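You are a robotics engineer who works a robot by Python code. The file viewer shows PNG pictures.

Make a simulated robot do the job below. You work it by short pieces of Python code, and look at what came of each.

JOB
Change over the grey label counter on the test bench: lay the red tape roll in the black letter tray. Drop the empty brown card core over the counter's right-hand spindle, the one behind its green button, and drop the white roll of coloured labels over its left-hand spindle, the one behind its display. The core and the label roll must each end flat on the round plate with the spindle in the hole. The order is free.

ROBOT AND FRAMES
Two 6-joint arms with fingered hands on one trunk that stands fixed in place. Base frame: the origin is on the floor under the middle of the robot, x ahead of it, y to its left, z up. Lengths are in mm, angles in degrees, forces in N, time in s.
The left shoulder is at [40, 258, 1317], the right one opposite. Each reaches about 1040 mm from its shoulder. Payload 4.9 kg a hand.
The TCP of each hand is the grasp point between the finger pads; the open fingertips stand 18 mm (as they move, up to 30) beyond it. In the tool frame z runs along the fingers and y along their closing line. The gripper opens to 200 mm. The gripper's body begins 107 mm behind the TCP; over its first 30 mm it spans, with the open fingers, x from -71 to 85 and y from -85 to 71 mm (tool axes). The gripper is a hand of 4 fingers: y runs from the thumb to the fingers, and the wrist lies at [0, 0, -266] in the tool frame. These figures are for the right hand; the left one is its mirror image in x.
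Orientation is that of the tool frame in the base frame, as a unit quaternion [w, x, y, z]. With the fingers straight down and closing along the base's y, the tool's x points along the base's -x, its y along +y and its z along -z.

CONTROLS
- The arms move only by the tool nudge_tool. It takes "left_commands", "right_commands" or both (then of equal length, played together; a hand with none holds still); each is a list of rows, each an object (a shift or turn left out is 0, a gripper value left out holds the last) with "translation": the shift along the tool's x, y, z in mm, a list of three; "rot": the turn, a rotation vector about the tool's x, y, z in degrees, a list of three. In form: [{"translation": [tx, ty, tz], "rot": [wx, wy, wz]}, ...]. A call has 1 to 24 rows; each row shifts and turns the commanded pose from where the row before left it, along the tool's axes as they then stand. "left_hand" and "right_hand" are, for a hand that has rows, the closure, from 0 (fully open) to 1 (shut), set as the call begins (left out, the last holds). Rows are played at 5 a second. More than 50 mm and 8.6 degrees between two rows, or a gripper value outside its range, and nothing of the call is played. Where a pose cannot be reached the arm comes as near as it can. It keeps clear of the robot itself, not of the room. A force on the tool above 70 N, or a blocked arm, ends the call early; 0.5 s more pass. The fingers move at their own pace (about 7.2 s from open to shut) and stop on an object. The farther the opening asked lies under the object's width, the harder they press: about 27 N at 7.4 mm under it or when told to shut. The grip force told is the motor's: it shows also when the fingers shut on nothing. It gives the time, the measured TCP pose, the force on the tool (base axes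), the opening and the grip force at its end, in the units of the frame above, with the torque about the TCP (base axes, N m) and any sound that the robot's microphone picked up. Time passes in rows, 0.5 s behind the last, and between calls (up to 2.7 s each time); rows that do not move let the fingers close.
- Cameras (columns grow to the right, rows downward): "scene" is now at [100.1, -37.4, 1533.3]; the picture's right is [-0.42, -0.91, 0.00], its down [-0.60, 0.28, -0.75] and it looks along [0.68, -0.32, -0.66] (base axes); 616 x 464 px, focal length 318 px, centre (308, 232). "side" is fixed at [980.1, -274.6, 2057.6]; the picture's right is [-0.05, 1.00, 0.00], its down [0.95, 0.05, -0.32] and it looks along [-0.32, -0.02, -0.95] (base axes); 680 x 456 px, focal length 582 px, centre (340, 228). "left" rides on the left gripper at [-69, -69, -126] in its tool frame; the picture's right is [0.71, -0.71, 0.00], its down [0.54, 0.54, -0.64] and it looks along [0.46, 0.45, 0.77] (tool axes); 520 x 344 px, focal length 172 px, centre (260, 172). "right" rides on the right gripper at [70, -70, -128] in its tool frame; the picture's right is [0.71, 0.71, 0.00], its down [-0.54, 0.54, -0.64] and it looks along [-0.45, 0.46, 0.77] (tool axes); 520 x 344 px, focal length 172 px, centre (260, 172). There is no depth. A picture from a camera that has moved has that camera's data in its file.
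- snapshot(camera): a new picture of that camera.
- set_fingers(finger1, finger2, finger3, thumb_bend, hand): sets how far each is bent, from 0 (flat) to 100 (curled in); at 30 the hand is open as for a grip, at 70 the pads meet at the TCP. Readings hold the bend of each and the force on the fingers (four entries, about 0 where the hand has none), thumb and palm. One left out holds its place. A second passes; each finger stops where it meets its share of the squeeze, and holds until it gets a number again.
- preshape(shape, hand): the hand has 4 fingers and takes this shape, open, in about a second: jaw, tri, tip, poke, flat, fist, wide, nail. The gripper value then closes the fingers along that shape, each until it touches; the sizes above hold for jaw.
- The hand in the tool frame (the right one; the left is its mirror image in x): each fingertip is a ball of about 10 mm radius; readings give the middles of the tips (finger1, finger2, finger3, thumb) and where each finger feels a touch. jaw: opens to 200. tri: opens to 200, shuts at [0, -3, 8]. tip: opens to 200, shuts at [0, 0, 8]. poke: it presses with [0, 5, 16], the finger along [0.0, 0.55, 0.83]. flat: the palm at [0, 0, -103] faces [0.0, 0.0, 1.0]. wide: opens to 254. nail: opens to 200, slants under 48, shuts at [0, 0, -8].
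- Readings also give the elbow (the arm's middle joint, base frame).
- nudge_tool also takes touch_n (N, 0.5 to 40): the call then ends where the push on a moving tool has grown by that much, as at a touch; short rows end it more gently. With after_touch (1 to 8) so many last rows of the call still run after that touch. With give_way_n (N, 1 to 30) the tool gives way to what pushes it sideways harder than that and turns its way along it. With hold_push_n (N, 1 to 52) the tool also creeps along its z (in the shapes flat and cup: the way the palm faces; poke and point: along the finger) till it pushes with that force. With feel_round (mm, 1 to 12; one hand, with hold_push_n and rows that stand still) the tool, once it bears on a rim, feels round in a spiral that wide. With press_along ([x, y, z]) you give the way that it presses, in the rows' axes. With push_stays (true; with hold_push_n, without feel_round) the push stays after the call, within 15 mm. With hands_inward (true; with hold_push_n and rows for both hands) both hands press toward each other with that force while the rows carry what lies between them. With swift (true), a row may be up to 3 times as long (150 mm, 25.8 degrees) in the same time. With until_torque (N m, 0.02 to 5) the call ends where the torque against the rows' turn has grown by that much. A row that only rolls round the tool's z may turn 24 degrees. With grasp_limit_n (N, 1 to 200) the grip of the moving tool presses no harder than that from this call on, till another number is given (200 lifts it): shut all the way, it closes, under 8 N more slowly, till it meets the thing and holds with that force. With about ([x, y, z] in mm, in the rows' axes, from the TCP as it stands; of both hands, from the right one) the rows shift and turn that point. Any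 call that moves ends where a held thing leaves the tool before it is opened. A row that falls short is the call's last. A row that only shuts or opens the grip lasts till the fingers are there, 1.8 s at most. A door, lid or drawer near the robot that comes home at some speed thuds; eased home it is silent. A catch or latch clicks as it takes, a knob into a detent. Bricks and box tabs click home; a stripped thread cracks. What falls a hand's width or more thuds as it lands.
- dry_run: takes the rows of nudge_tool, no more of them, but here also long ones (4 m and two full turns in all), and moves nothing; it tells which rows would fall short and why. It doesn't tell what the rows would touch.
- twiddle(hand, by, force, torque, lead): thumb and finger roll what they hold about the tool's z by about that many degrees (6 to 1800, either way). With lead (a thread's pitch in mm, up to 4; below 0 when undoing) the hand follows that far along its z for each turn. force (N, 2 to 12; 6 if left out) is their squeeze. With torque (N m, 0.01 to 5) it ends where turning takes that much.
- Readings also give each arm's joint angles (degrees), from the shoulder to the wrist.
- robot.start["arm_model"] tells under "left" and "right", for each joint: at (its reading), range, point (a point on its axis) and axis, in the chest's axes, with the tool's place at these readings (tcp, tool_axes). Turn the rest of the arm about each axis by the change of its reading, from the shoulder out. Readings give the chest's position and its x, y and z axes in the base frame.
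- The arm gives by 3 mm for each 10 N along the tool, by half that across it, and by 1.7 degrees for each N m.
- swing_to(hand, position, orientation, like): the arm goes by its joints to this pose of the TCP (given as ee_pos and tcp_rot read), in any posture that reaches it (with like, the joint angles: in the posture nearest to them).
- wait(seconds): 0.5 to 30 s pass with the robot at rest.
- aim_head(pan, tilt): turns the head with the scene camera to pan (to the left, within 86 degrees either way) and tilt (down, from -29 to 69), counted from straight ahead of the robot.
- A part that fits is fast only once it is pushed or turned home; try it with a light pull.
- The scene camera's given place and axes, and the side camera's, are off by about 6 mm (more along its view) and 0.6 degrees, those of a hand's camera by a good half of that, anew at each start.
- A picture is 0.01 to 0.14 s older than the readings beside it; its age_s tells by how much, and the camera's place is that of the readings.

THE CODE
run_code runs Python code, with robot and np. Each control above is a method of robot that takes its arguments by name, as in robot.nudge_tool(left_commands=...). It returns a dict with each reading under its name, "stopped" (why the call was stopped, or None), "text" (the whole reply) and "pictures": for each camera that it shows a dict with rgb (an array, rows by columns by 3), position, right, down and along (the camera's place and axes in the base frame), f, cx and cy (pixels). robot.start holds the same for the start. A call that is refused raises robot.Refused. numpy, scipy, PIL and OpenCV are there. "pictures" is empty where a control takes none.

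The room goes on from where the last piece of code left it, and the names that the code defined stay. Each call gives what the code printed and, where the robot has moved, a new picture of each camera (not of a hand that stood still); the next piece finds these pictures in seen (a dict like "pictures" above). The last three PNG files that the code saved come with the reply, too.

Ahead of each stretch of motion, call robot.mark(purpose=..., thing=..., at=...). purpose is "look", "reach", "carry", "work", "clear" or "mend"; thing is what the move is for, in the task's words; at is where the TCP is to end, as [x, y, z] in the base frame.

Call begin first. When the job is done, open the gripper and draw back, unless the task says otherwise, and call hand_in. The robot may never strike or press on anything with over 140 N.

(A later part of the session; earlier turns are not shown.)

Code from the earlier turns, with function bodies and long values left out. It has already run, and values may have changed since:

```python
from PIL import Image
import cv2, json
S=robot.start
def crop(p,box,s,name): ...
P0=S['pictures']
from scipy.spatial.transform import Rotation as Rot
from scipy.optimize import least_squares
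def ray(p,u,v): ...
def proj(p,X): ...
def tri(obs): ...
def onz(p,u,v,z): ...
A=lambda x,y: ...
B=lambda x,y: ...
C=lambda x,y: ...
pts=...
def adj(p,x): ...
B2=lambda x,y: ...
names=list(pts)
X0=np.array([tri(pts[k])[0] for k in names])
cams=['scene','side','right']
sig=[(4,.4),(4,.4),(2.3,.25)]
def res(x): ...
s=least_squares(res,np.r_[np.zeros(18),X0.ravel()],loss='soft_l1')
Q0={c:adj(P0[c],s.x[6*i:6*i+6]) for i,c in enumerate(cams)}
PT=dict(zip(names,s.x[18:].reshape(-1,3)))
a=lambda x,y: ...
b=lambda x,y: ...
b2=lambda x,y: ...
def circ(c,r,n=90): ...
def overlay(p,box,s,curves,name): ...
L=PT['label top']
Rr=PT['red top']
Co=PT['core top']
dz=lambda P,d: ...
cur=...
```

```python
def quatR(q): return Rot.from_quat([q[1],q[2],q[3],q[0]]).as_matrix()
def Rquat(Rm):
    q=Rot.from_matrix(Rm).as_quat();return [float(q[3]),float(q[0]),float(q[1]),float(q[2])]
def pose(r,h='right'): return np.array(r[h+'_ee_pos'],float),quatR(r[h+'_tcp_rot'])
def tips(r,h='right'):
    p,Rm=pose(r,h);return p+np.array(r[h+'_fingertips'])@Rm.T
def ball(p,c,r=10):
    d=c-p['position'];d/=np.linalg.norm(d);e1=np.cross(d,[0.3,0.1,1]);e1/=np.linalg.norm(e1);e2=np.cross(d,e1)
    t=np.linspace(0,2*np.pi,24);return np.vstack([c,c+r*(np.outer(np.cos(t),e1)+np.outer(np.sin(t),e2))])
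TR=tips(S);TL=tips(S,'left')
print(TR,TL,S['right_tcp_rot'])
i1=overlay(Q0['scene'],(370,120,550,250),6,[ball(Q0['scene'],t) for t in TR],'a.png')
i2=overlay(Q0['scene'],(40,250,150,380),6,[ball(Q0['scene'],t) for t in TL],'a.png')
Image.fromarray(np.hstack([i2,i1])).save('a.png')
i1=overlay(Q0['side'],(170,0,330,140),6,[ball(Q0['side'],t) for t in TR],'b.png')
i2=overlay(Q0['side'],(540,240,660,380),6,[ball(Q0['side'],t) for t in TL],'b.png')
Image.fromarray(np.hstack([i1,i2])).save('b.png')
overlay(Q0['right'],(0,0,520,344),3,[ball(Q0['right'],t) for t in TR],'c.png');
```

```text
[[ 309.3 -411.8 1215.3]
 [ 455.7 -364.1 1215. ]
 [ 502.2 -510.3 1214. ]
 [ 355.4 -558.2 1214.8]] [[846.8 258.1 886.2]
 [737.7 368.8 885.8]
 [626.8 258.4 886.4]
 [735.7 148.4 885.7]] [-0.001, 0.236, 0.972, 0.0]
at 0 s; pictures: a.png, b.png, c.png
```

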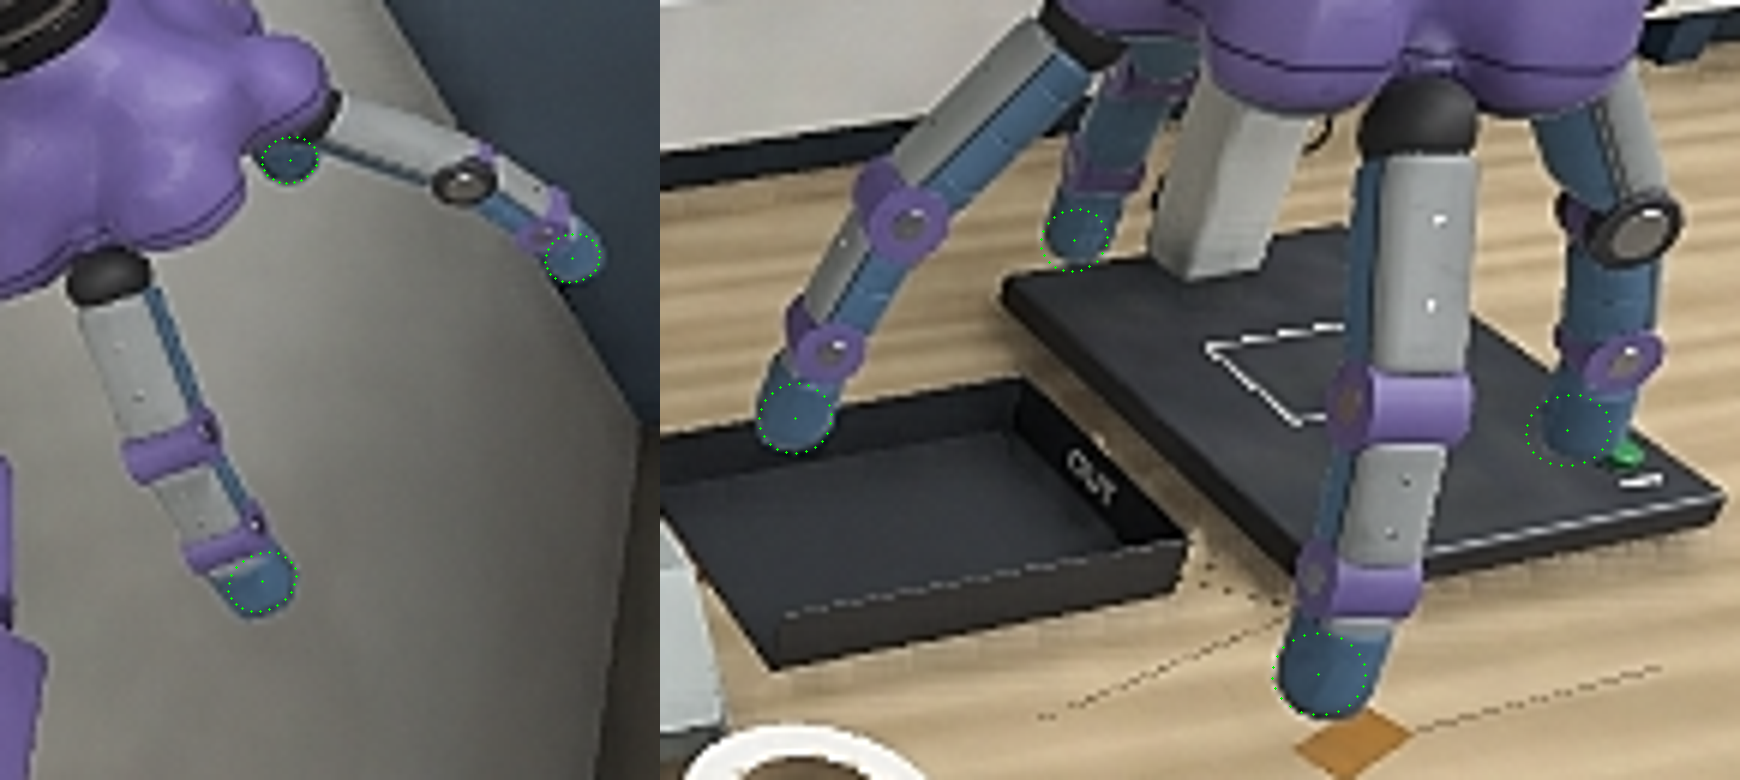

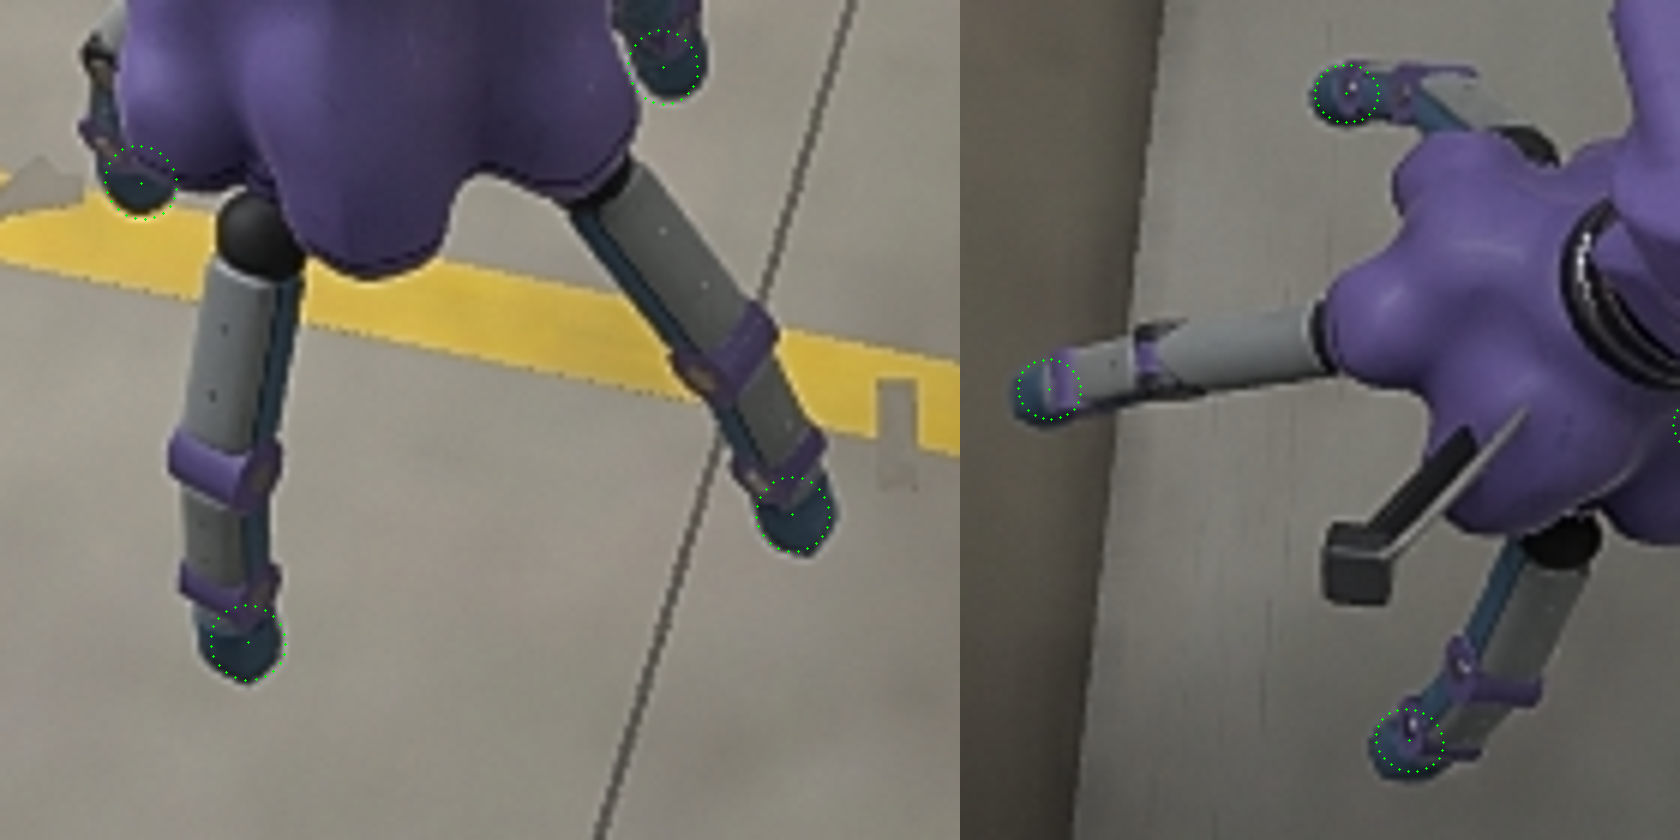

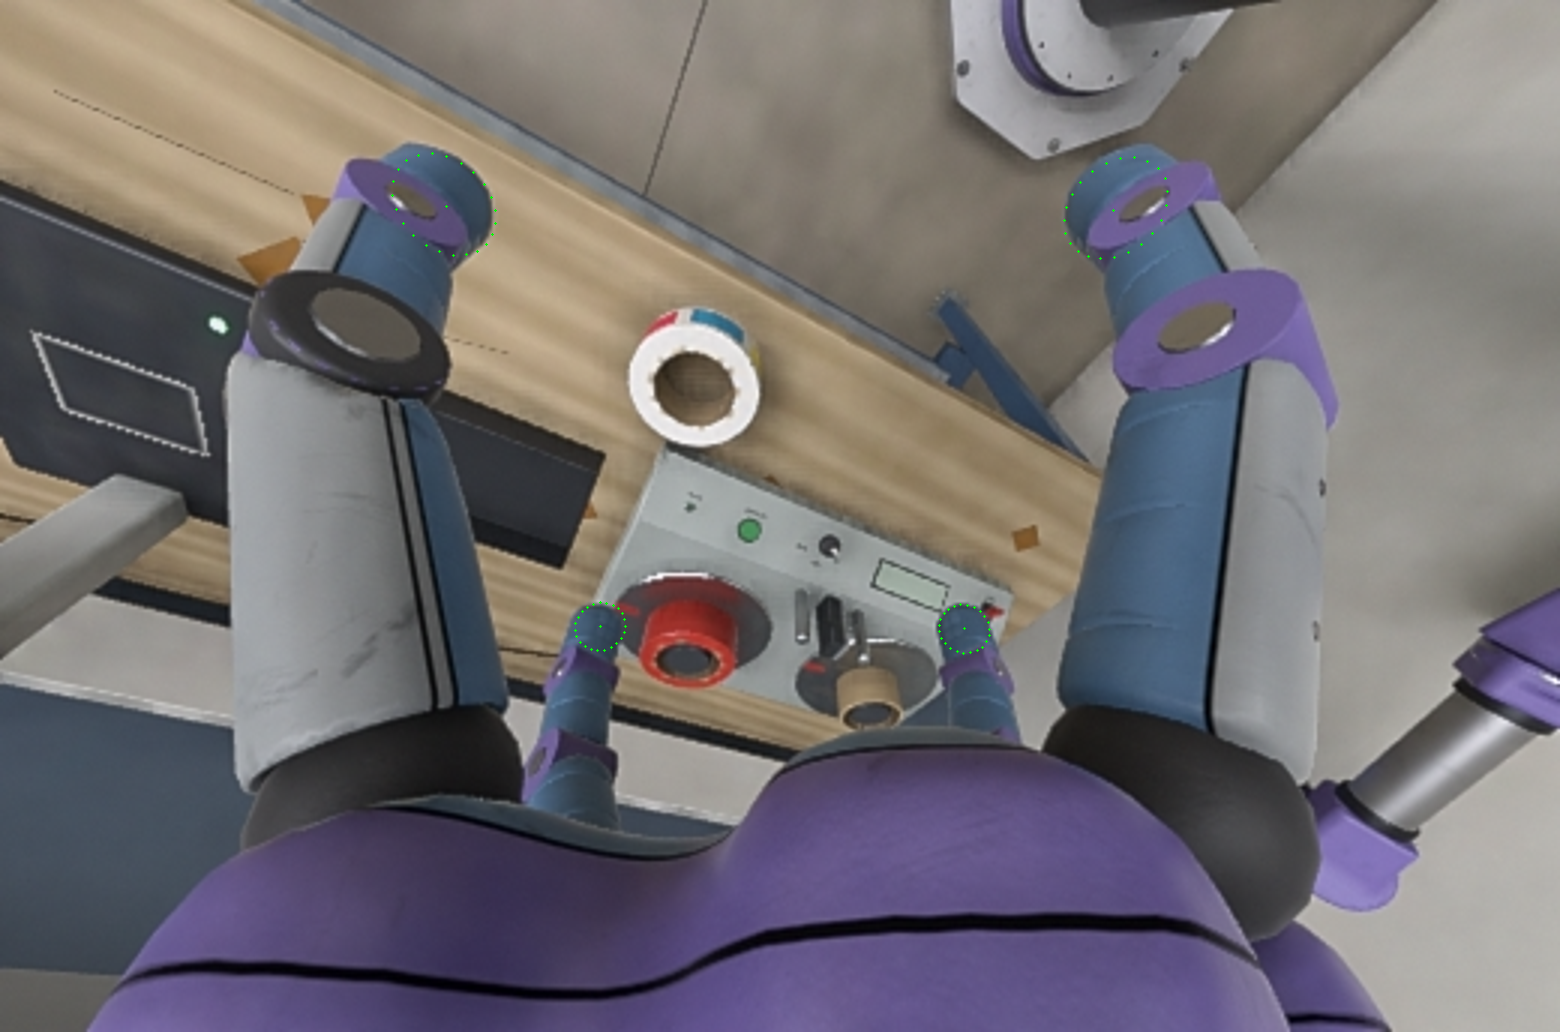

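```python
Z=np.array([0,0,1.])
def ori(psi,th,roll=0):
    a,t=np.radians([psi,th]);f=np.array([np.cos(a),np.sin(a),0]);l=np.array([-np.sin(a),np.cos(a),0])
    z=np.sin(t)*f-np.cos(t)*Z;f2=np.cos(t)*f+np.sin(t)*Z
    return np.c_[(l-f2)/2**.5,(l+f2)/2**.5,z]@Rot.from_euler('z',roll,degrees=True).as_matrix()
def row(p0,R0,p1,R1):
    return {'translation':[float(v) for v in R0.T@(np.array(p1)-p0)],'rot':[float(v) for v in Rot.from_matrix(R0.T@R1).as_rotvec(degrees=True)]}
SH=np.array([40,-258.1,1317.])
def wdist(p,Rm): return np.linalg.norm(np.array(p)-266*Rm[:,2]-SH)
p0,R0=pose(S)
for nm,c,psi,ths in [('L',[888,-181.5,975],5,(16,18,20,22,24)),('R',[841,-438,972],-12,(12,14,16,18)),('T',[737,-700,890],-20,(14,16,18,20))]:
    for th in ths:
        Rm=ori(psi,th);p=np.array(c)-15*Rm[:,2]
        r=robot.dry_run(right_commands=[row(p0,R0,p,Rm)])
        print(nm,th,round(wdist(p,Rm),1),r['text'][:400])
print(r.keys())
```

```text
L 16 777.3 right hand would fall short: row 1 (row 1: joint 2 at its end (1 is at the shoulder); short by 465.0 mm and 15.0 degrees; no clear posture reaches the last pose from here; it does with the tool turned by [1.0, -15.0, 0.0] degrees about the base axes)
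right fingertips at the last pose, as now bent (base frame): [[806.0, -112.0, 961.0], [953.0, -99.0, 1003.0], [967.0, -252.0, 1004.0], [819.0, -266.0
L 18 768.3 right hand would fall short: row 1 (row 1: joint 2 at its end (1 is at the shoulder); short by 463.0 mm and 17.0 degrees; another posture of the arm reaches the last pose)
right fingertips at the last pose, as now bent (base frame): [[806.0, -112.0, 958.0], [952.0, -99.0, 1006.0], [966.0, -252.0, 1006.0], [819.0, -266.0, 958.0]]
L 20 759.4 right hand would fall short: row 1 (row 1: joint 2 at its end (1 is at the shoulder); short by 459.0 mm and 18.0 degrees; another posture of the arm reaches the last pose)
right fingertips at the last pose, as now bent (base frame): [[807.0, -112.0, 955.0], [951.0, -99.0, 1008.0], [965.0, -252.0, 1009.0], [820.0, -266.0, 955.0]]
L 22 750.6 right hand would fall short: row 1 (row 1: joint 2 at its end (1 is at the shoulder); short by 455.0 mm and 19.0 degrees; another posture of the arm reaches the last pose)
right fingertips at the last pose, as now bent (base frame): [[808.0, -112.0, 953.0], [950.0, -99.0, 1011.0], [963.0, -253.0, 1011.0], [821.0, -266.0, 953.0]]
L 24 742.1 right hand would fall short: row 1 (row 1: joint 2 at its end (1 is at the shoulder); short by 453.0 mm and 20.0 degrees; another posture of the arm reaches the last pose)
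right fingertips at the last pose, as now bent (base frame): [[808.0, -111.0, 950.0], [949.0, -99.0, 1013.0], [962.0, -253.0, 1013.0], [821.0, -266.0, 950.0]]
R 12 765.8 right hand would fall short: row 1 (row 1: joint 2 at its end (1 is at the shoulder); short by 296.0 mm and 19.0 degrees; another posture of the arm reaches the last pose)
right fingertips at the last pose, as now bent (base frame): [[782.0, -347.0, 963.0], [930.0, -378.0, 995.0], [898.0, -529.0, 995.0], [749.0, -498.0, 963.0]]
R 14 756.4 right hand would fall short: row 1 (row 1: joint 2 at its end (1 is at the shoulder); short by 291.0 mm and 19.0 degrees; another posture of the arm reaches the last pose)
right fingertips at the last pose, as now bent (base frame): [[782.0, -347.0, 960.0], [929.0, -378.0, 998.0], [897.0, -529.0, 998.0], [750.0, -498.0, 960.0]]
R 16 747.3 right hand would fall short: row 1 (row 1: joint 2 at its end (1 is at the shoulder); short by 285.0 mm and 19.0 degrees; another posture of the arm reaches the last pose)
right fingertips at the last pose, as now bent (base frame): [[783.0, -347.0, 958.0], [928.0, -378.0, 1000.0], [896.0, -529.0, 1000.0], [750.0, -499.0, 957.0]]
R 18 738.2 right hand would fall short: row 1 (row 1: joint 2 at its end (1 is at the shoulder); short by 279.0 mm and 19.0 degrees; another posture of the arm reaches the last pose)
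right fingertips at the last pose, as now bent (base frame): [[783.0, -347.0, 955.0], [927.0, -378.0, 1003.0], [895.0, -528.0, 1003.0], [751.0, -499.0, 955.0]]
T 14 774.6 right hand would fall short: row 1 (row 1: joint 1 at its end (1 is at the shoulder); short by 74.0 mm and 6.0 degrees; another posture of the arm reaches the last pose)
right fingertips at the last pose, as now bent (base frame): [[692.0, -602.0, 878.0], [833.0, -653.0, 916.0], [780.0, -798.0, 916.0], [639.0, -747.0, 878.0]]
T 16 766.0 right hand would fall short: row 1 (row 1: joint 1 at its end (1 is at the shoulder); short by 67.0 mm and 5.0 degrees; another posture of the arm reaches the last pose)
right fingertips at the last pose, as now bent (base frame): [[692.0, -602.0, 876.0], [832.0, -653.0, 918.0], [779.0, -798.0, 918.0], [639.0, -747.0, 875.0]]
T 18 757.7 right hand would fall short: row 1 (row 1: joint 1 at its end (1 is at the shoulder); short by 60.0 mm and 5.0 degrees; another posture of the arm reaches the last pose)
right fingertips at the last pose, as now bent (base frame): [[693.0, -602.0, 873.0], [831.0, -652.0, 921.0], [778.0, -797.0, 921.0], [640.0, -747.0, 873.0]]
T 20 749.6 right hand would fall short: row 1 (row 1: joint 1 at its end (1 is at the shoulder); short by 55.0 mm and 5.0 degrees; another posture of the arm reaches the last pose)
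right fingertips at the last pose, as now bent (base frame): [[694.0, -602.0, 870.0], [830.0, -652.0, 923.0], [777.0, -797.0, 923.0], [640.0, -748.0, 870.0]]
dict_keys(['stopped', 'text', 'right hand would fall short', 'right fingertips at the last pose, as now bent (base frame)', 'pictures'])
at 0 s; pictures: scene, side
```

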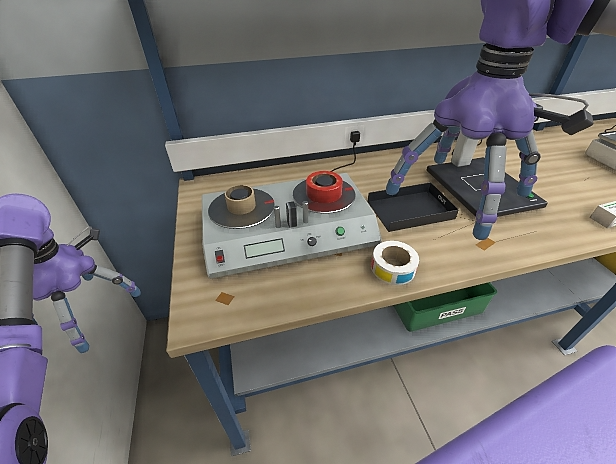

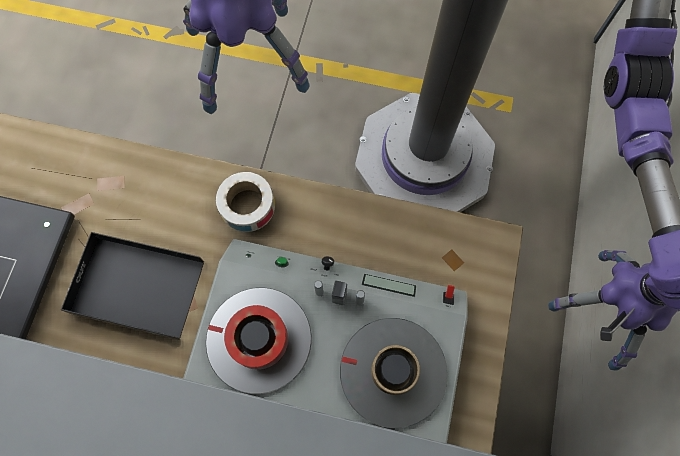

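```python
AM=S['arm_model']['right'];CH=np.array([0,0,1317.])
def fk(q,full=False):
    T=np.eye(3);t=np.zeros(3);ps=[]
    for i in range(7):
        ax=np.array(AM['axis'][i]);pt=np.array(AM['point'][i]);ps.append(T@pt+t+CH)
        if not ax.any():continue
        Ri=Rot.from_rotvec(ax/np.linalg.norm(ax)*np.radians(q[i]-AM['at'][i])).as_matrix()
        t=T@(pt-Ri@pt)+t;T=T@Ri
    p=T@np.array(AM['tcp'])+t+CH;Rm=T@np.array(AM['tool_axes']).T
    return (p,Rm,np.array(ps)) if full else (p,Rm)
rng=np.array(AM['range']);idx=[0,1,3,4,5,6]
def ik(p,Rm,q0):
    def f(x):
        q=np.zeros(7);q[idx]=x;a,b=fk(q)
        return np.r_[a-p,5*Rot.from_matrix(b.T@Rm).as_rotvec(degrees=True)]
    s=least_squares(f,np.clip(np.array(q0,float)[idx],rng[idx,0]+.1,rng[idx,1]-.1),bounds=(rng[idx,0],rng[idx,1]))
    q=np.zeros(7);q[idx]=s.x;return q,np.linalg.norm(s.fun)
def allik(p,Rm,n=25):
    out=[];g=np.random.default_rng(0)
    for _ in range(n):
        q,e=ik(p,Rm,g.uniform(rng[:,0],rng[:,1]))
        if e<0.5 and not any(np.abs(q-o).max()<1 for o in out):out.append(q)
    return out
for nm,c,psi,th in [('R hi',[820,-438,1100],-12,15),('R',[841,-438,972],-12,15),('L',[888,-181.5,975],5,18.5),('L hi',[888,-181.5,1050],5,18.5),('T',[737,-690,890],-20,15),('Lab',[541,-501,885],0,18.5),('Lab hi',[541,-501,1050],0,18.5)]:
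    Rm=ori(psi,th);p=np.array(c)-15*Rm[:,2]
    print(nm,round(wdist(p,Rm),1))
    for q in allik(p,Rm):print('   ',q,'elbow',fk(q,True)[2][3])
```

```text
R hi 729.8
    [ 68.6  14.4   0.   48.6 139.4 128.7  90. ] elbow [ 388.4 -351.1 1215.4]
    [  68.6   14.4    0.    48.6   51.7 -128.7    2.3] elbow [ 388.4 -351.1 1215.5]
R 751.8
    [ 64.6  13.4   0.   37.1 152.2 105.6 102.7] elbow [ 381.9 -344.6 1190.8]
    [  64.6   13.4    0.    37.1   38.9 -105.6  -10.6] elbow [ 381.9 -344.7 1190.9]
L 766.0
    [ 70.9  -5.3   0.   25.9 150.2  93.7 106.7] elbow [ 401.8 -223.6 1226.2]
    [ 70.9  -5.3   0.   25.9  26.4 -93.7 -17.1] elbow [ 401.8 -223.6 1226.2]
L hi 762.3
    [ 74.7  -5.4   0.   29.5 146.2 103.5 102.4] elbow [ 407.  -223.2 1250.3]
    [  74.7   -5.4    0.    29.5   31.  -103.5  -12.8] elbow [ 407.  -223.2 1250.3]
T 764.9
    [ 59.6  33.3   0.   27.   45.4 -90.7 -27.7] elbow [ 325.6 -462.7 1187. ]
Lab 506.0
    [ -40.4  120.1    0.   108.1 -100.4   30.8  164.1] elbow [ 186.2 -581.  1438.2]
    [  -3.4   59.9    0.   108.1 -152.6   93.   123.1] elbow [  61.4 -580.9 1128.1]
    [ -3.4  59.9   0.  108.1  83.  -93.   -1.2] elbow [  61.4 -580.9 1128.2]
    [-40.4 120.1   0.  108.1  95.3 -30.8  -0.2] elbow [ 186.3 -580.9 1438.3]
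Lab hi 478.1
    [  -4.4   97.2    0.   113.5 -115.2   78.2  138.4] elbow [  76.2 -628.3 1361.3]
    [   4.2   82.8    0.   113.5 -131.2   95.5  129.8] elbow [  76.  -628.3 1272.4]
    [ -4.4  97.3   0.  113.5 109.1 -78.2   2.7] elbow [  76.2 -628.3 1361.4]
    [  4.2  82.8   0.  113.5 106.5 -95.5   7.5] elbow [  76.1 -628.3 1272.4]
at 0 s; pictures: none, as the robot has not moved
```

```python
# plane of shelf edge as seen from the side camera
o,d1=ray(Q0['side'],0,130+812/4);_,d2=ray(Q0['side'],480,150+1208/4)
n=np.cross(d1,d2);n/=np.linalg.norm(n);n*=np.sign(n[0]);print(n.round(3).tolist())
for u in (150,250,350,450,550):
    oo,d=ray(Q0['scene'],u,0);t=((o-oo)@n)/(d@n);print('shelf edge is above',oo+t*d)
print('column foot',onz(Q0['scene'],461,165,885))
qs=np.array(S['right_joint angles'])
for tgt in ([600,-450,1200],[700,-445,1150],[780,-435,1110],[820,-435,1080]):
    Rm=ori(-15,15);q,e=ik(np.array(tgt),Rm,[60,20,0,60,52,-128,2]);print(tgt,q,e)
    for s_ in np.linspace(0,1,11):
        p,Rr_,ps=fk(qs+(q-qs)*s_,True);u=np.array(tgt)-p0;k=np.clip((p-p0)@u/(u@u),0,1)
        print('   ',round(s_,1),p,'wrist',ps[5],'dev',round(np.linalg.norm(p-p0-k*u)),'to shelf plane',round((o-p)@n))
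```

```text
[0.983, -0.183, -0.006]
shelf edge is above [1011.9  -88.4 1449.1]
shelf edge is above [ 972.5 -299.7 1442.1]
shelf edge is above [ 927.8 -540.  1434.1]
shelf edge is above [ 876.5 -815.5 1425. ]
shelf edge is above [  817.1 -1134.7  1414.5]
column foot [  856.3 -1056.    885. ]
[600, -450, 1200] [  38.5   47.2    0.   108.   127.3 -164.    58.5] 49.11009141838819
    0.0 [ 405.5 -461.8 1222.2] wrist [ 405.8 -461.6 1487.9] dev 1 to shelf plane 527
    0.1 [ 478.5 -365.4 1251.6] wrist [ 407.8 -473.7 1483.6] dev 99 to shelf plane 473
    0.2 [ 540.2 -290.1 1349.8] wrist [ 411.2 -483.7 1478.1] dev 217 to shelf plane 426
    0.3 [ 588.3 -289.1 1479.5] wrist [ 416.1 -491.4 1471.5] dev 321 to shelf plane 380
    0.4 [ 629.5 -369.1 1571.8] wrist [ 422.6 -496.5 1464.4] dev 382 to shelf plane 325
    0.5 [ 667.9 -481.8 1575.4] wrist [ 430.6 -498.9 1456.9] dev 383 to shelf plane 267
    0.6 [ 694.6 -561.5 1492.4] wrist [ 440.1 -498.4 1449.6] dev 327 to shelf plane 226
    0.7 [ 694.  -574.3 1371.2] wrist [ 450.8 -494.7 1442.9] dev 232 to shelf plane 223
    0.8 [ 660.8 -537.2 1267. ] wrist [ 462.7 -487.9 1437. ] dev 126 to shelf plane 262
    0.9 [ 613.8 -492.7 1206.2] wrist [ 475.3 -477.9 1432.5] dev 45 to shelf plane 316
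    1.0 [ 588.2 -464.5 1183.3] wrist [ 488.5 -464.5 1429.5] dev 23 to shelf plane 346
[700, -445, 1150] [  52.3   22.7    0.    82.7   91.5 -164.    38.6] 19.897191222651262
    0.0 [ 405.5 -461.8 1222.2] wrist [ 405.8 -461.6 1487.9] dev 1 to shelf plane 527
    0.1 [ 500.5 -386.6 1260.9] wrist [ 411.9 -491.6 1488.3] dev 92 to shelf plane 447
    0.2 [ 579.4 -336.8 1370.3] wrist [ 421.  -518.1 1482.9] dev 219 to shelf plane 379
    0.3 [ 630.6 -363.9 1507.4] wrist [ 434.1 -539.3 1472.4] dev 342 to shelf plane 325
    0.4 [ 662.  -471.3 1598.4] wrist [ 451.9 -553.8 1458.3] dev 427 to shelf plane 275
    0.5 [ 690.  -605.4 1590.8] wrist [ 474.5 -560.1 1442.1] dev 453 to shelf plane 223
    0.6 [ 721.1 -692.4 1489.5] wrist [ 501.7 -556.8 1425.8] dev 414 to shelf plane 176
    0.7 [ 744.1 -691.4 1349.1] wrist [ 532.6 -543.  1411.2] dev 319 to shelf plane 152
    0.8 [ 743.9 -618.6 1230.5] wrist [ 565.9 -518.1 1400.2] dev 196 to shelf plane 165
    0.9 [ 723.7 -525.2 1163.4] wrist [ 599.7 -481.8 1394.3] dev 85 to shelf plane 202
    1.0 [ 710.3 -450.1 1141.5] wrist [ 631.6 -434.4 1394.8] dev 14 to shelf plane 229
[780, -435, 1110] [  61.    15.7    0.    62.3   61.4 -140.1   14.6] 4.0922085513232853e-13
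    0.0 [ 405.5 -461.8 1222.2] wrist [ 405.8 -461.6 1487.9] dev 1 to shelf plane 527
    0.1 [ 507.3 -408.3 1265.7] wrist [ 413.9 -505.4 1494.7] dev 85 to shelf plane 436
    0.2 [ 593.4 -379.1 1370.7] wrist [ 425.1 -545.6 1491.2] dev 209 to shelf plane 358
    0.3 [ 649.4 -415.  1500.6] wrist [ 441.7 -579.1 1478.4] dev 338 to shelf plane 297
    0.4 [ 679.6 -520.9 1592.6] wrist [ 465.3 -602.7 1458.6] dev 439 to shelf plane 248
    0.5 [ 703.1 -655.8 1596.5] wrist [ 496.7 -613.4 1434.5] dev 489 to shelf plane 201
    0.6 [ 735.4 -754.3 1507.3] wrist [ 535.5 -608.9 1409.9] dev 480 to shelf plane 150
    0.7 [ 774.4 -767.2 1366. ] wrist [ 580.  -587.5 1388. ] dev 407 to shelf plane 109
    0.8 [ 801.7 -690.4 1231.1] wrist [ 627.1 -548.2 1372.1] dev 282 to shelf plane 95
    0.9 [ 801.9 -562.8 1143.4] wrist [ 673.2 -491.1 1364.5] dev 134 to shelf plane 118
    1.0 [ 780. -435. 1110.] wrist [ 713.6 -417.2 1366.6] dev 0 to shelf plane 163
[820, -435, 1080] [  66.2   13.9    0.    47.9   48.  -123.9    2.6] 7.257620995342144e-13
    0.0 [ 405.5 -461.8 1222.2] wrist [ 405.8 -461.6 1487.9] dev 1 to shelf plane 527
    0.1 [ 509.8 -421.7 1269.7] wrist [ 414.9 -515.  1499.7] dev 86 to shelf plane 432
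    0.2 [ 598.8 -406.9 1372.3] wrist [ 426.3 -565.3 1497.8] dev 209 to shelf plane 347
    0.3 [ 657.9 -451.4 1495.9] wrist [ 443.7 -608.1 1483.1] dev 340 to shelf plane 282
    0.4 [ 689.9 -558.7 1583.6] wrist [ 469.6 -638.8 1458.5] dev 447 to shelf plane 231
    0.5 [ 713.4 -692.5 1588.5] wrist [ 505.4 -653.6 1427.8] dev 507 to shelf plane 184
    0.6 [ 746.7 -792.9 1502.9] wrist [ 550.6 -649.1 1395.9] dev 510 to shelf plane 132
    0.7 [ 791.4 -810.3 1361.7] wrist [ 602.6 -623.3 1367.4] dev 449 to shelf plane 84
    0.8 [ 830.2 -732.8 1219.9] wrist [ 657.5 -575.4 1346.5] dev 325 to shelf plane 59
    0.9 [ 841.8 -590.7 1121.4] wrist [ 709.8 -506.  1335.9] dev 163 to shelf plane 73
    1.0 [ 820. -435. 1080.] wrist [ 753.6 -417.2 1336.6] dev 0 to shelf plane 123
at 0 s; pictures: none, as the robot has not moved
```

```python
from scipy.optimize import minimize
import time
AX=np.array(AM['axis']);PTS=np.array(AM['point']);AT=np.array(AM['at'])
def fkv(Q):
    Q=np.atleast_2d(Q);N=len(Q);T=np.tile(np.eye(3),(N,1,1));t=np.zeros((N,3))
    for i in idx:
        k=AX[i]/np.linalg.norm(AX[i]);K=np.array([[0,-k[2],k[1]],[k[2],0,-k[0]],[-k[1],k[0],0]]);an=np.radians(Q[:,i]-AT[i])[:,None,None]
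        Ri=np.eye(3)+np.sin(an)*K+(1-np.cos(an))*(K@K)
        t=np.einsum('nij,nj->ni',T,PTS[i]-Ri@PTS[i])+t;T=T@Ri
    return T@np.array(AM['tcp'])+t+CH,T@np.array(AM['tool_axes']).T
Rg=ori(-15,14);pg=np.array([825,-435,1075.])
ang=lambda A_,B_:np.degrees(np.arccos(np.clip((np.einsum('...ij,...ij->...',A_,B_)-1)/2,-1,1)))
def seg(qa,qb):
    P,Rs=fkv(qa+(qb-qa)*np.linspace(0,1,21)[:,None]);u=P[-1]-P[0];k=np.clip((P-P[0])@u/(u@u+1e-9),0,1)
    dev=np.linalg.norm(P-P[0]-k[:,None]*u,axis=1).max();sink=min(P[0,2],P[-1,2])-P[:,2].min()
    return P,Rs,np.linalg.norm(np.diff(P,axis=0),axis=1).sum(),ang(Rs[1:],Rs[:-1]).sum(),dev,sink
def full(x):q=np.zeros(7);q[idx]=x;return q
def cost(x,two,show=False):
    qa=full(x[6:]) if two else qs;qb=full(x[:6])
    P,Rs,Ln,An,dev,sink=seg(qa,qb)
    Lt=Ln+np.linalg.norm(P[0]-p0)+np.linalg.norm(P[-1]-pg);At=An+ang(R0,Rs[0])+ang(Rs[-1],Rg)
    pen=max(0,dev-160)**2+max(0,sink-30)**2+max(0,1170-P[:,2].min())**2
    if show:print(qa,qb,'len',round(Lt),'rot',round(At),'dev',round(dev),'sink',round(sink),P[0],P[10],P[-1],Rs[-1][:,2].round(2).tolist())
    return Lt+2*At+0.1*pen
g=np.random.default_rng(1);t0=time.time()
bB=[(-55,160),(-15,72),(25,135),(-150,150),(-150,-25),(-160,160)];bA=[(-55,160),(100,140),(25,135),(-150,150),(25,150),(-160,160)]
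best={}
for two in (False,True):
    bs=bB+(bA if two else []);rs=[]
    for _ in range(5):
        x0=np.array([0,65,100,60,-60,0]+([-10,110,110,-100,60,130] if two else []))+g.normal(0,10,len(bs))
        r=minimize(cost,np.clip(x0,*np.array(bs).T),args=(two,),bounds=bs,method='L-BFGS-B',options={'maxiter':60,'eps':1e-3});rs.append(r)
    rs.sort(key=lambda r:r.fun);best[two]=rs[0].x
    for r in rs[:3]:cost(r.x,two,True)
print(time.time()-t0,np.linalg.norm(pg-p0))
```

```text
[  15.9  107.5    0.   118.3 -107.2  118.3  104.4] [ -13.5   72.     0.   100.2 -123.4  -25.   160. ] len 527 rot 193 dev 29 sink 1 [ 405.5 -461.8 1222.2] [ 667.2 -500.  1162.4] [ 684.  -499.7 1163.1] [0.94, 0.29, 0.18]
[  15.9  107.5    0.   118.3 -107.2  118.3  104.4] [ -13.5   72.     0.   100.2 -123.4  -25.   160. ] len 527 rot 193 dev 29 sink 1 [ 405.5 -461.8 1222.2] [ 667.2 -500.  1162.4] [ 684.  -499.7 1163.1] [0.94, 0.29, 0.18]
[  15.9  107.5    0.   118.3 -107.2  118.3  104.4] [ -13.5   72.     0.   100.2 -123.5  -25.   160. ] len 527 rot 193 dev 29 sink 1 [ 405.5 -461.8 1222.2] [ 667.2 -500.  1162.4] [ 684.  -499.4 1163.1] [0.94, 0.29, 0.18]
[-21.7 129.4   0.   97.  -26.1  34.6  90.7] [ -9.   72.    0.  118.    0.7 -25.   49.3] len 471 rot 167 dev 10 sink 0 [ 676.  -440.8 1170.2] [ 693.5 -442.9 1169.6] [ 687.6 -437.2 1166.1] [0.99, 0.1, -0.09]
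[-21.7 128.8   0.   96.5 -24.4  37.1  88.5] [ -8.8  72.    0.  118.1   1.7 -25.   49.4] len 470 rot 168 dev 9 sink 0 [ 671.2 -437.2 1170.8] [ 692.  -440.6 1169.3] [ 687.4 -435.4 1166.4] [0.99, 0.1, -0.09]
[-21.9 129.2   0.   96.3 -24.8  37.8  87.1] [ -8.7  72.    0.  118.2   2.9 -25.   46.6] len 470 rot 168 dev 10 sink 0 [ 669.5 -436.8 1169.5] [ 691.7 -439.6 1169.7] [ 687.4 -434.2 1166.4] [0.99, 0.1, -0.09]
1.907954454421997 445.17997484163635
at 0 s; pictures: none, as the robot has not moved
```

```python
from scipy.spatial.transform import Slerp
def ikfast(p,Rm,q):
    q=np.array(q,float)
    for _ in range(30):
        Q=np.tile(q,(7,1))
        for j,i in enumerate(idx):Q[j+1,i]+=0.01
        P,Rs=fkv(Q)
        E=np.c_[P-p,5*Rot.from_matrix(Rs@Rm.T).as_rotvec(degrees=True)]
        if np.linalg.norm(E[0])<0.05:break
        J=((E[1:]-E[0])/0.01).T
        dq=-np.linalg.solve(J.T@J+0.01*np.eye(6),J.T@E[0]);dq*=min(1,15/np.abs(dq).max());q[idx]+=dq
    return q,np.linalg.norm(E[0])
def track(q,poses):
    out=[]
    for p,Rm in poses:
        q,e=ikfast(p,Rm,q);out.append(np.r_[q,e])
    return np.array(out)
def lin(pa,Ra,pb,Rb,n):
    sl=Slerp([0,1],Rot.from_matrix([Ra,Rb]));return [(pa+(pb-pa)*s_,sl(s_).as_matrix()) for s_ in np.linspace(0,1,n+1)[1:]]
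for qb in ([-13.5,72,0,100.2,-123.4,-25,160],[-10,66,0,105,-60,-28,105],[-8,64,0,110,-30,-28,75],[-4,60,0,112,0,-28,48]):
    qb=np.array(qb,float);cost(qb[idx],False,True)
    P,Rs,*_=seg(qs,qb);print(P[::4].round().tolist(),Rs[::4,:,2].round(2).tolist())
    pb,Rb=fk(qb);print(track(qb,lin(pb,Rb,pg,Rg,24))[1::2])
```

```text
[  15.9  107.5    0.   118.3 -107.2  118.3  104.4] [ -13.5   72.     0.   100.2 -123.4  -25.   160. ] len 527 rot 193 dev 29 sink 1 [ 405.5 -461.8 1222.2] [ 667.2 -500.  1162.3] [ 684.  -499.8 1162.9] [0.94, 0.29, 0.18]
[[405.0, -462.0, 1222.0], [529.0, -485.0, 1182.0], [630.0, -497.0, 1165.0], [694.0, -503.0, 1163.0], [712.0, -505.0, 1166.0], [684.0, -500.0, 1163.0]] [[-0.0, -0.0, -1.0], [0.36, 0.02, -0.93], [0.66, 0.08, -0.74], [0.87, 0.15, -0.46], [0.97, 0.22, -0.14], [0.94, 0.29, 0.18]]
[[ -12.5   74.2    0.   103.  -114.2  -13.9  148.9    0. ]
 [  -7.9   72.1    0.   104.9 -176.8    2.1  204.2    0.1]
 [  -0.9   66.5    0.   105.6 -131.2   19.4  147.7    0. ]
 [   7.2   59.     0.   105.2 -136.8   38.6  138.8    0. ]
 [  15.4   50.9    0.   103.4 -146.1   57.4  131.4    0. ]
 [  23.2   43.1    0.   100.3 -157.1   74.5  124.2    0. ]
 [  30.6   35.9    0.    95.7 -169.1   89.5  117.     0. ]
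 [  37.6   29.7    0.    89.7 -181.3  101.9  110.1    0. ]
 [  44.4   24.4    0.    82.1 -193.1  111.8  104.     0. ]
 [  51.3   20.     0.    72.6 -203.7  118.8   99.2    0. ]
 [  58.8   16.4    0.    60.5 -212.2  122.6   96.5    0. ]
 [  68.2   13.5    0.    43.5 -217.5  121.6   97.3    0. ]]
[  15.9  107.5    0.   118.3 -107.2  118.3  104.4] [-10.  66.   0. 105. -60. -28. 105.] len 678 rot 213 dev 150 sink 5 [ 405.5 -461.8 1222.2] [ 635.6 -381.2 1181.9] [ 696.5 -554.7 1178.5] [0.97, -0.08, 0.21]
[[405.0, -462.0, 1222.0], [507.0, -423.0, 1182.0], [597.0, -386.0, 1175.0], [668.0, -390.0, 1191.0], [707.0, -451.0, 1201.0], [697.0, -555.0, 1179.0]] [[-0.0, -0.0, -1.0], [0.28, 0.24, -0.93], [0.56, 0.45, -0.7], [0.79, 0.5, -0.35], [0.95, 0.3, -0.01], [0.97, -0.08, 0.21]]
[[  -7.9   67.     0.   107.   -34.6  -24.3   79.4    0. ]
 [  -3.4   65.     0.   108.    -1.1  -25.5   45.9    0. ]
 [   2.8   60.3    0.   107.9   26.5  -34.3   19.8    0. ]
 [  10.    54.     0.   106.7   41.8  -48.     7.     0. ]
 [  17.5   47.2    0.   104.2   49.7  -63.1    1.7    0. ]
 [  24.8   40.4    0.   100.6   53.7  -77.8   -0.     0. ]
 [  31.8   34.2    0.    95.6   55.6  -91.    -0.     0. ]
 [  38.5   28.6    0.    89.3   56.1 -102.3    0.8    0. ]
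 [  45.1   23.8    0.    81.6   55.6 -111.5    1.9    0. ]
 [  51.8   19.8    0.    72.    54.1 -118.3    2.8    0. ]
 [  59.1   16.4    0.    60.1   51.3 -122.2    2.8    0. ]
 [  68.3   13.5    0.    43.5   46.1 -121.6    1.     0. ]]
[  15.9  107.5    0.   118.3 -107.2  118.3  104.4] [ -8.  64.   0. 110. -30. -28.  75.] len 717 rot 222 dev 187 sink 0 [ 405.5 -461.8 1222.2] [ 609.4 -320.1 1211.4] [ 700.6 -526.5 1165.7] [0.99, -0.1, 0.09]
[[405.0, -462.0, 1222.0], [492.0, -391.0, 1186.0], [572.0, -330.0, 1195.0], [644.0, -330.0, 1227.0], [696.0, -405.0, 1230.0], [701.0, -526.0, 1166.0]] [[-0.0, -0.0, -1.0], [0.24, 0.33, -0.91], [0.48, 0.61, -0.63], [0.72, 0.65, -0.24], [0.93, 0.37, 0.05], [0.99, -0.1, 0.09]]
[[  -4.1   62.6    0.   110.7   -3.7  -29.2   49.3    0. ]
 [   1.3   59.     0.   110.5   19.8  -35.9   27.     0. ]
 [   7.6   53.8    0.   109.3   35.6  -46.9   13.4    0. ]
 [  14.4   47.9    0.   107.2   45.   -59.8    6.3    0. ]
 [  21.1   41.9    0.   104.    50.4  -73.     3.1    0. ]
 [  27.7   36.2    0.    99.7   53.5  -85.5    2.     0. ]
 [  34.    31.     0.    94.4   55.   -96.6    2.     0. ]
 [  40.2   26.4    0.    87.9   55.5 -106.1    2.6    0. ]
 [  46.3   22.3    0.    80.2   55.1 -113.8    3.2    0. ]
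 [  52.6   18.9    0.    70.8   53.7 -119.5    3.6    0. ]
 [  59.6   16.     0.    59.2   51.1 -122.6    3.2    0. ]
 [  68.3   13.5    0.    43.5   46.1 -121.6    1.     0. ]]
[  15.9  107.5    0.   118.3 -107.2  118.3  104.4] [ -4.  60.   0. 112.   0. -28.  48.] len 766 rot 233 dev 217 sink 0 [ 405.5 -461.8 1222.2] [ 590.3 -279.3 1259.5] [ 709.1 -493.3 1149.6] [1.0, -0.06, -0.04]
[[405.0, -462.0, 1222.0], [479.0, -362.0, 1197.0], [552.0, -287.0, 1232.0], [629.0, -296.0, 1281.0], [693.0, -386.0, 1267.0], [709.0, -493.0, 1150.0]] [[-0.0, -0.0, -1.0], [0.2, 0.43, -0.88], [0.41, 0.75, -0.51], [0.67, 0.74, -0.07], [0.91, 0.39, 0.14], [1.0, -0.06, -0.04]]
[[   0.7   57.4    0.   111.6   21.4  -34.6   28.5    0. ]
 [   6.3   53.3    0.   110.4   36.2  -44.6   16.1    0. ]
 [  12.3   48.4    0.   108.5   45.5  -56.3    9.2    0. ]
 [  18.5   43.2    0.   105.6   51.2  -68.6    5.8    0. ]
 [  24.6   38.1    0.   102.    54.5  -80.4    4.2    0. ]
 [  30.5   33.2    0.    97.5   56.4  -91.3    3.8    0. ]
 [  36.3   28.8    0.    92.    57.2 -100.9    3.9    0. ]
 [  42.    24.9    0.    85.6   57.1 -109.1    4.3    0. ]
 [  47.7   21.4    0.    78.    56.2 -115.7    4.6    0. ]
 [  53.6   18.4    0.    69.1   54.4 -120.4    4.5    0. ]
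 [  60.2   15.8    0.    58.1   51.3 -122.8    3.5    0. ]
 [  68.3   13.5    0.    43.5   46.1 -121.6    1.     0. ]]
at 0 s; pictures: none, as the robot has not moved
```

```python
qg,_=ik(pg,Rg,[66,14,0,48,48,-124,2]);print(qg)
def cost2(x,show=False):
    qb=full(x);a=seg(qs,qb);b_=seg(qb,qg)
    pen=sum(max(0,s_[4]-160)**2+max(0,s_[5]-15)**2 for s_ in(a,b_))+max(0,1170-a[0][:,2].min())**2
    if show:print(qb,[np.round(s_[2:]).tolist() for s_ in(a,b_)]);print(a[0][::4].round().tolist(),b_[0][::2].round().tolist())
    return a[2]+b_[2]+2*(a[3]+b_[3])+.1*pen
for x0 in ([-13,72,100,-123,-25,160],[0,70,110,20,-25,30]):
    r=minimize(cost2,x0,method='L-BFGS-B',bounds=[(-55,160),(-15,140),(25,135),(-150,150),(-150,150),(-160,160)],options={'eps':1e-3});cost2(r.x,True)
qA=full(best[True][6:]);qB=full(best[True][:6])
pA,RA=fk(qA);pB,RB=fk(qB);print(pA,RA[:,2].round(2).tolist(),fk(qA,True)[2][[3,5]],fk(qB,True)[2][[3,5]])
print(track(qs,lin(p0,R0,pA,RA,24))[1::2])
print(track(qB,lin(pB,RB,pg,Rg,24))[1::2])
print(robot.dry_run(right_commands=[row(p0,R0,pA,RA)])['text'])
```

```text
[  68.3   13.5    0.    43.4   46.1 -121.6    1. ]
[ 16.8 -10.    0.   95.4 -99.8 -27.   46.7] [[477.0, 168.0, 50.0, 13.0], [312.0, 116.0, 54.0, 29.0]]
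[[405.0, -462.0, 1222.0], [551.0, -403.0, 1185.0], [670.0, -341.0, 1203.0], [749.0, -316.0, 1239.0], [785.0, -318.0, 1241.0], [778.0, -302.0, 1197.0]] [[778.0, -302.0, 1197.0], [802.0, -343.0, 1185.0], [824.0, -380.0, 1164.0], [843.0, -413.0, 1138.0], [857.0, -439.0, 1110.0], [865.0, -455.0, 1084.0], [867.0, -463.0, 1062.0], [863.0, -464.0, 1049.0], [854.0, -457.0, 1046.0], [841.0, -447.0, 1055.0], [825.0, -435.0, 1075.0]]
[ 16.8 -10.    0.   95.4 -99.8 -27.   46.7] [[477.0, 168.0, 50.0, 13.0], [312.0, 116.0, 54.0, 29.0]]
[[405.0, -462.0, 1222.0], [551.0, -403.0, 1185.0], [670.0, -341.0, 1203.0], [749.0, -316.0, 1239.0], [785.0, -318.0, 1241.0], [778.0, -302.0, 1197.0]] [[778.0, -302.0, 1197.0], [802.0, -342.0, 1185.0], [824.0, -380.0, 1164.0], [843.0, -413.0, 1138.0], [857.0, -439.0, 1110.0], [865.0, -455.0, 1084.0], [867.0, -464.0, 1062.0], [863.0, -464.0, 1049.0], [854.0, -457.0, 1046.0], [841.0, -447.0, 1055.0], [825.0, -435.0, 1075.0]]
[ 676.  -440.8 1170.2] [0.57, 0.35, -0.74] [[ 158.  -546.7 1524.7]
 [ 524.9 -534.5 1367.7]] [[  54.3 -613.  1197.9]
 [ 424.2 -462.9 1189. ]]
[[  13.   110.3    0.   116.7 -100.6  108.7  107.5    0. ]
 [  10.6  112.     0.   115.1  -95.7  100.8  109.6    0. ]
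 [   8.   113.5    0.   113.5  -91.1   93.3  111.2    0. ]
 [   5.4  115.     0.   112.   -86.5   86.   112.3    0. ]
 [   2.6  116.5    0.   110.4  -81.8   78.8  113.     0. ]
 [  -0.3  118.     0.   108.8  -76.8   71.7  113.1    0. ]
 [  -3.4  119.7    0.   107.1  -71.3   64.6  112.7    0. ]
 [  -6.7  121.4    0.   105.3  -65.    57.7  111.4    0. ]
 [ -10.2  123.2    0.   103.4  -57.8   51.1  109.     0. ]
 [ -13.9  125.2    0.   101.4  -49.2   44.8  105.1    0. ]
 [ -17.7  127.2    0.    99.3  -38.7   39.2   99.2    0. ]
 [ -21.7  129.4    0.    97.   -26.1   34.6   90.7    0. ]]
[[  -1.8   64.6    0.   116.9   30.3  -32.9   19.7    0. ]
 [   5.3   57.1    0.   115.1   45.7  -45.7    6.5    0. ]
 [  12.1   50.     0.   112.6   53.4  -59.6    1.4    0. ]
 [  18.7   43.5    0.   109.2   57.4  -72.9   -0.1    0. ]
 [  24.9   37.6    0.   105.1   59.5  -85.1   -0.1    0. ]
 [  30.8   32.4    0.   100.1   60.4  -95.9    0.7    0. ]
 [  36.5   27.9    0.    94.2   60.4 -105.1    1.8    0. ]
 [  42.    24.     0.    87.4   59.7 -112.6    2.9    0. ]
 [  47.6   20.7    0.    79.5   58.1 -118.5    3.8    0. ]
 [  53.5   17.9    0.    70.2   55.7 -122.4    4.     0. ]
 [  60.    15.6    0.    58.8   52.  -123.8    3.4    0. ]
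 [  68.3   13.5    0.    43.5   46.1 -121.6    1.     0. ]]
every row is in reach
right fingertips at the last pose, as now bent (base frame): [[597.0, -377.0, 1129.0], [713.0, -357.0, 1228.0], [764.0, -499.0, 1199.0], [647.0, -521.0, 1100.0]]
at 0 s; pictures: scene, side
```

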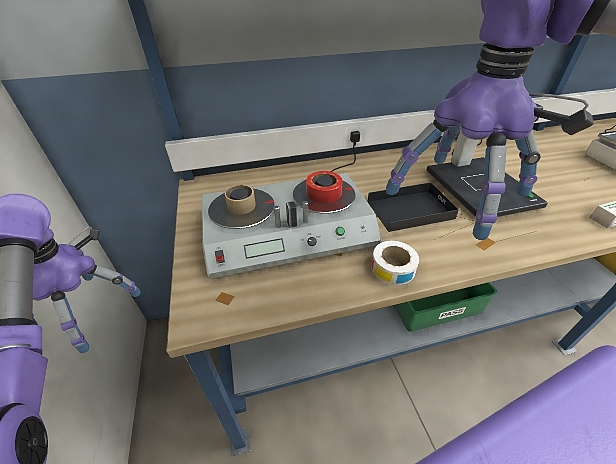

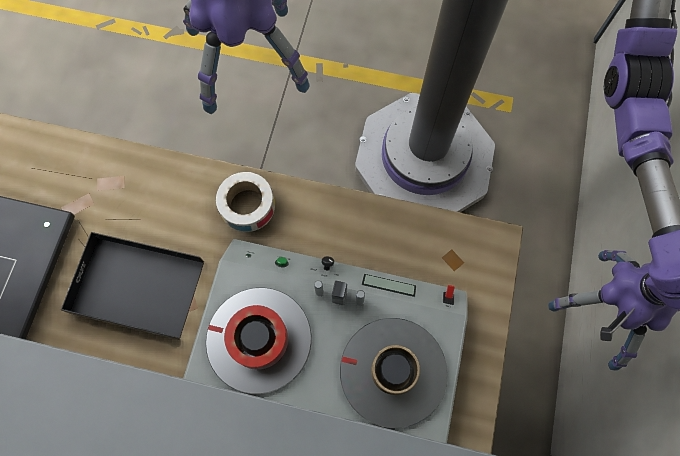

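```python
def cost3(x):
    P,Rs=fkv(np.array([full(x[6:]),full(x[:6])]))
    return cost(x,True)+0.1*max(0,P[0,0]-570)**2+0.1*max(0,700-P[1,0])**2
bB2=list(bB);bB2[3]=(-25,100);bB2[4]=(-150,-26)
r=minimize(cost3,best[True],bounds=bB2+bA,method='L-BFGS-B',options={'eps':1e-3});cost(r.x,True,True)
qA=full(r.x[6:]);qB=full(r.x[:6]);pA,RA=fk(qA);pB,RB=fk(qB)
RA=Rot.from_matrix(RA).as_matrix();RB=Rot.from_matrix(RB).as_matrix()
print(seg(qA,qB)[0][::2].round().tolist())
print(track(qs,lin(p0,R0,pA,RA,12))[1::2])
print(track(qB,lin(pB,RB,pg,Rg,24))[1::2])
print(robot.dry_run(right_commands=[row(p0,R0,pA,RA)])['text'])
```

```text
[-24.6 135.4   0.   83.4 -38.9  84.8  79.5] [ -6.8  72.    0.  116.6  11.3 -26.   49.8] len 482 rot 188 dev 18 sink 0 [ 574.1 -456.  1195.8] [ 671.2 -438.8 1172.1] [ 694.8 -449.9 1167.1] [0.99, 0.08, -0.13]
[[574.0, -456.0, 1196.0], [593.0, -453.0, 1180.0], [614.0, -447.0, 1170.0], [635.0, -442.0, 1167.0], [654.0, -439.0, 1168.0], [671.0, -439.0, 1172.0], [684.0, -441.0, 1176.0], [694.0, -445.0, 1179.0], [698.0, -449.0, 1178.0], [699.0, -451.0, 1175.0], [695.0, -450.0, 1167.0]]
[[  8.2 115.9   0.  113.1 -91.5 103.8 105.4   0. ]
 [  1.6 121.3   0.  107.7 -79.6  94.9 102.9   0. ]
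 [ -4.8 125.6   0.  102.1 -68.7  89.   98.6   0. ]
 [-11.3 129.3   0.   96.2 -58.2  85.4  92.9   0. ]
 [-17.8 132.5   0.   90.  -48.2  84.1  86.4   0. ]
 [-24.6 135.4   0.   83.4 -38.9  84.8  79.5   0. ]]
[[   0.5   64.3    0.   115.2   37.6  -35.2   23.1    0. ]
 [   7.5   57.     0.   113.1   50.7  -48.3   11.5    0. ]
 [  14.3   50.1    0.   110.4   57.2  -61.9    6.8    0. ]
 [  20.6   43.7    0.   106.9   60.7  -74.8    5.     0. ]
 [  26.7   38.     0.   102.7   62.4  -86.6    4.6    0. ]
 [  32.4   32.9    0.    97.8   62.9  -97.     4.8    0. ]
 [  37.9   28.4    0.    92.1   62.5 -105.9    5.2    0. ]
 [  43.2   24.5    0.    85.5   61.4 -113.2    5.7    0. ]
 [  48.6   21.1    0.    77.8   59.4 -118.8    5.8    0. ]
 [  54.2   18.2    0.    68.9   56.5 -122.4    5.3    0. ]
 [  60.5   15.7    0.    58.    52.3 -123.8    3.9    0. ]
 [  68.3   13.5    0.    43.5   46.1 -121.6    1.     0. ]]
every row is in reach
right fingertips at the last pose, as now bent (base frame): [[478.0, -405.0, 1206.0], [625.0, -368.0, 1235.0], [671.0, -501.0, 1171.0], [524.0, -539.0, 1142.0]]
at 0 s; pictures: scene, side
```

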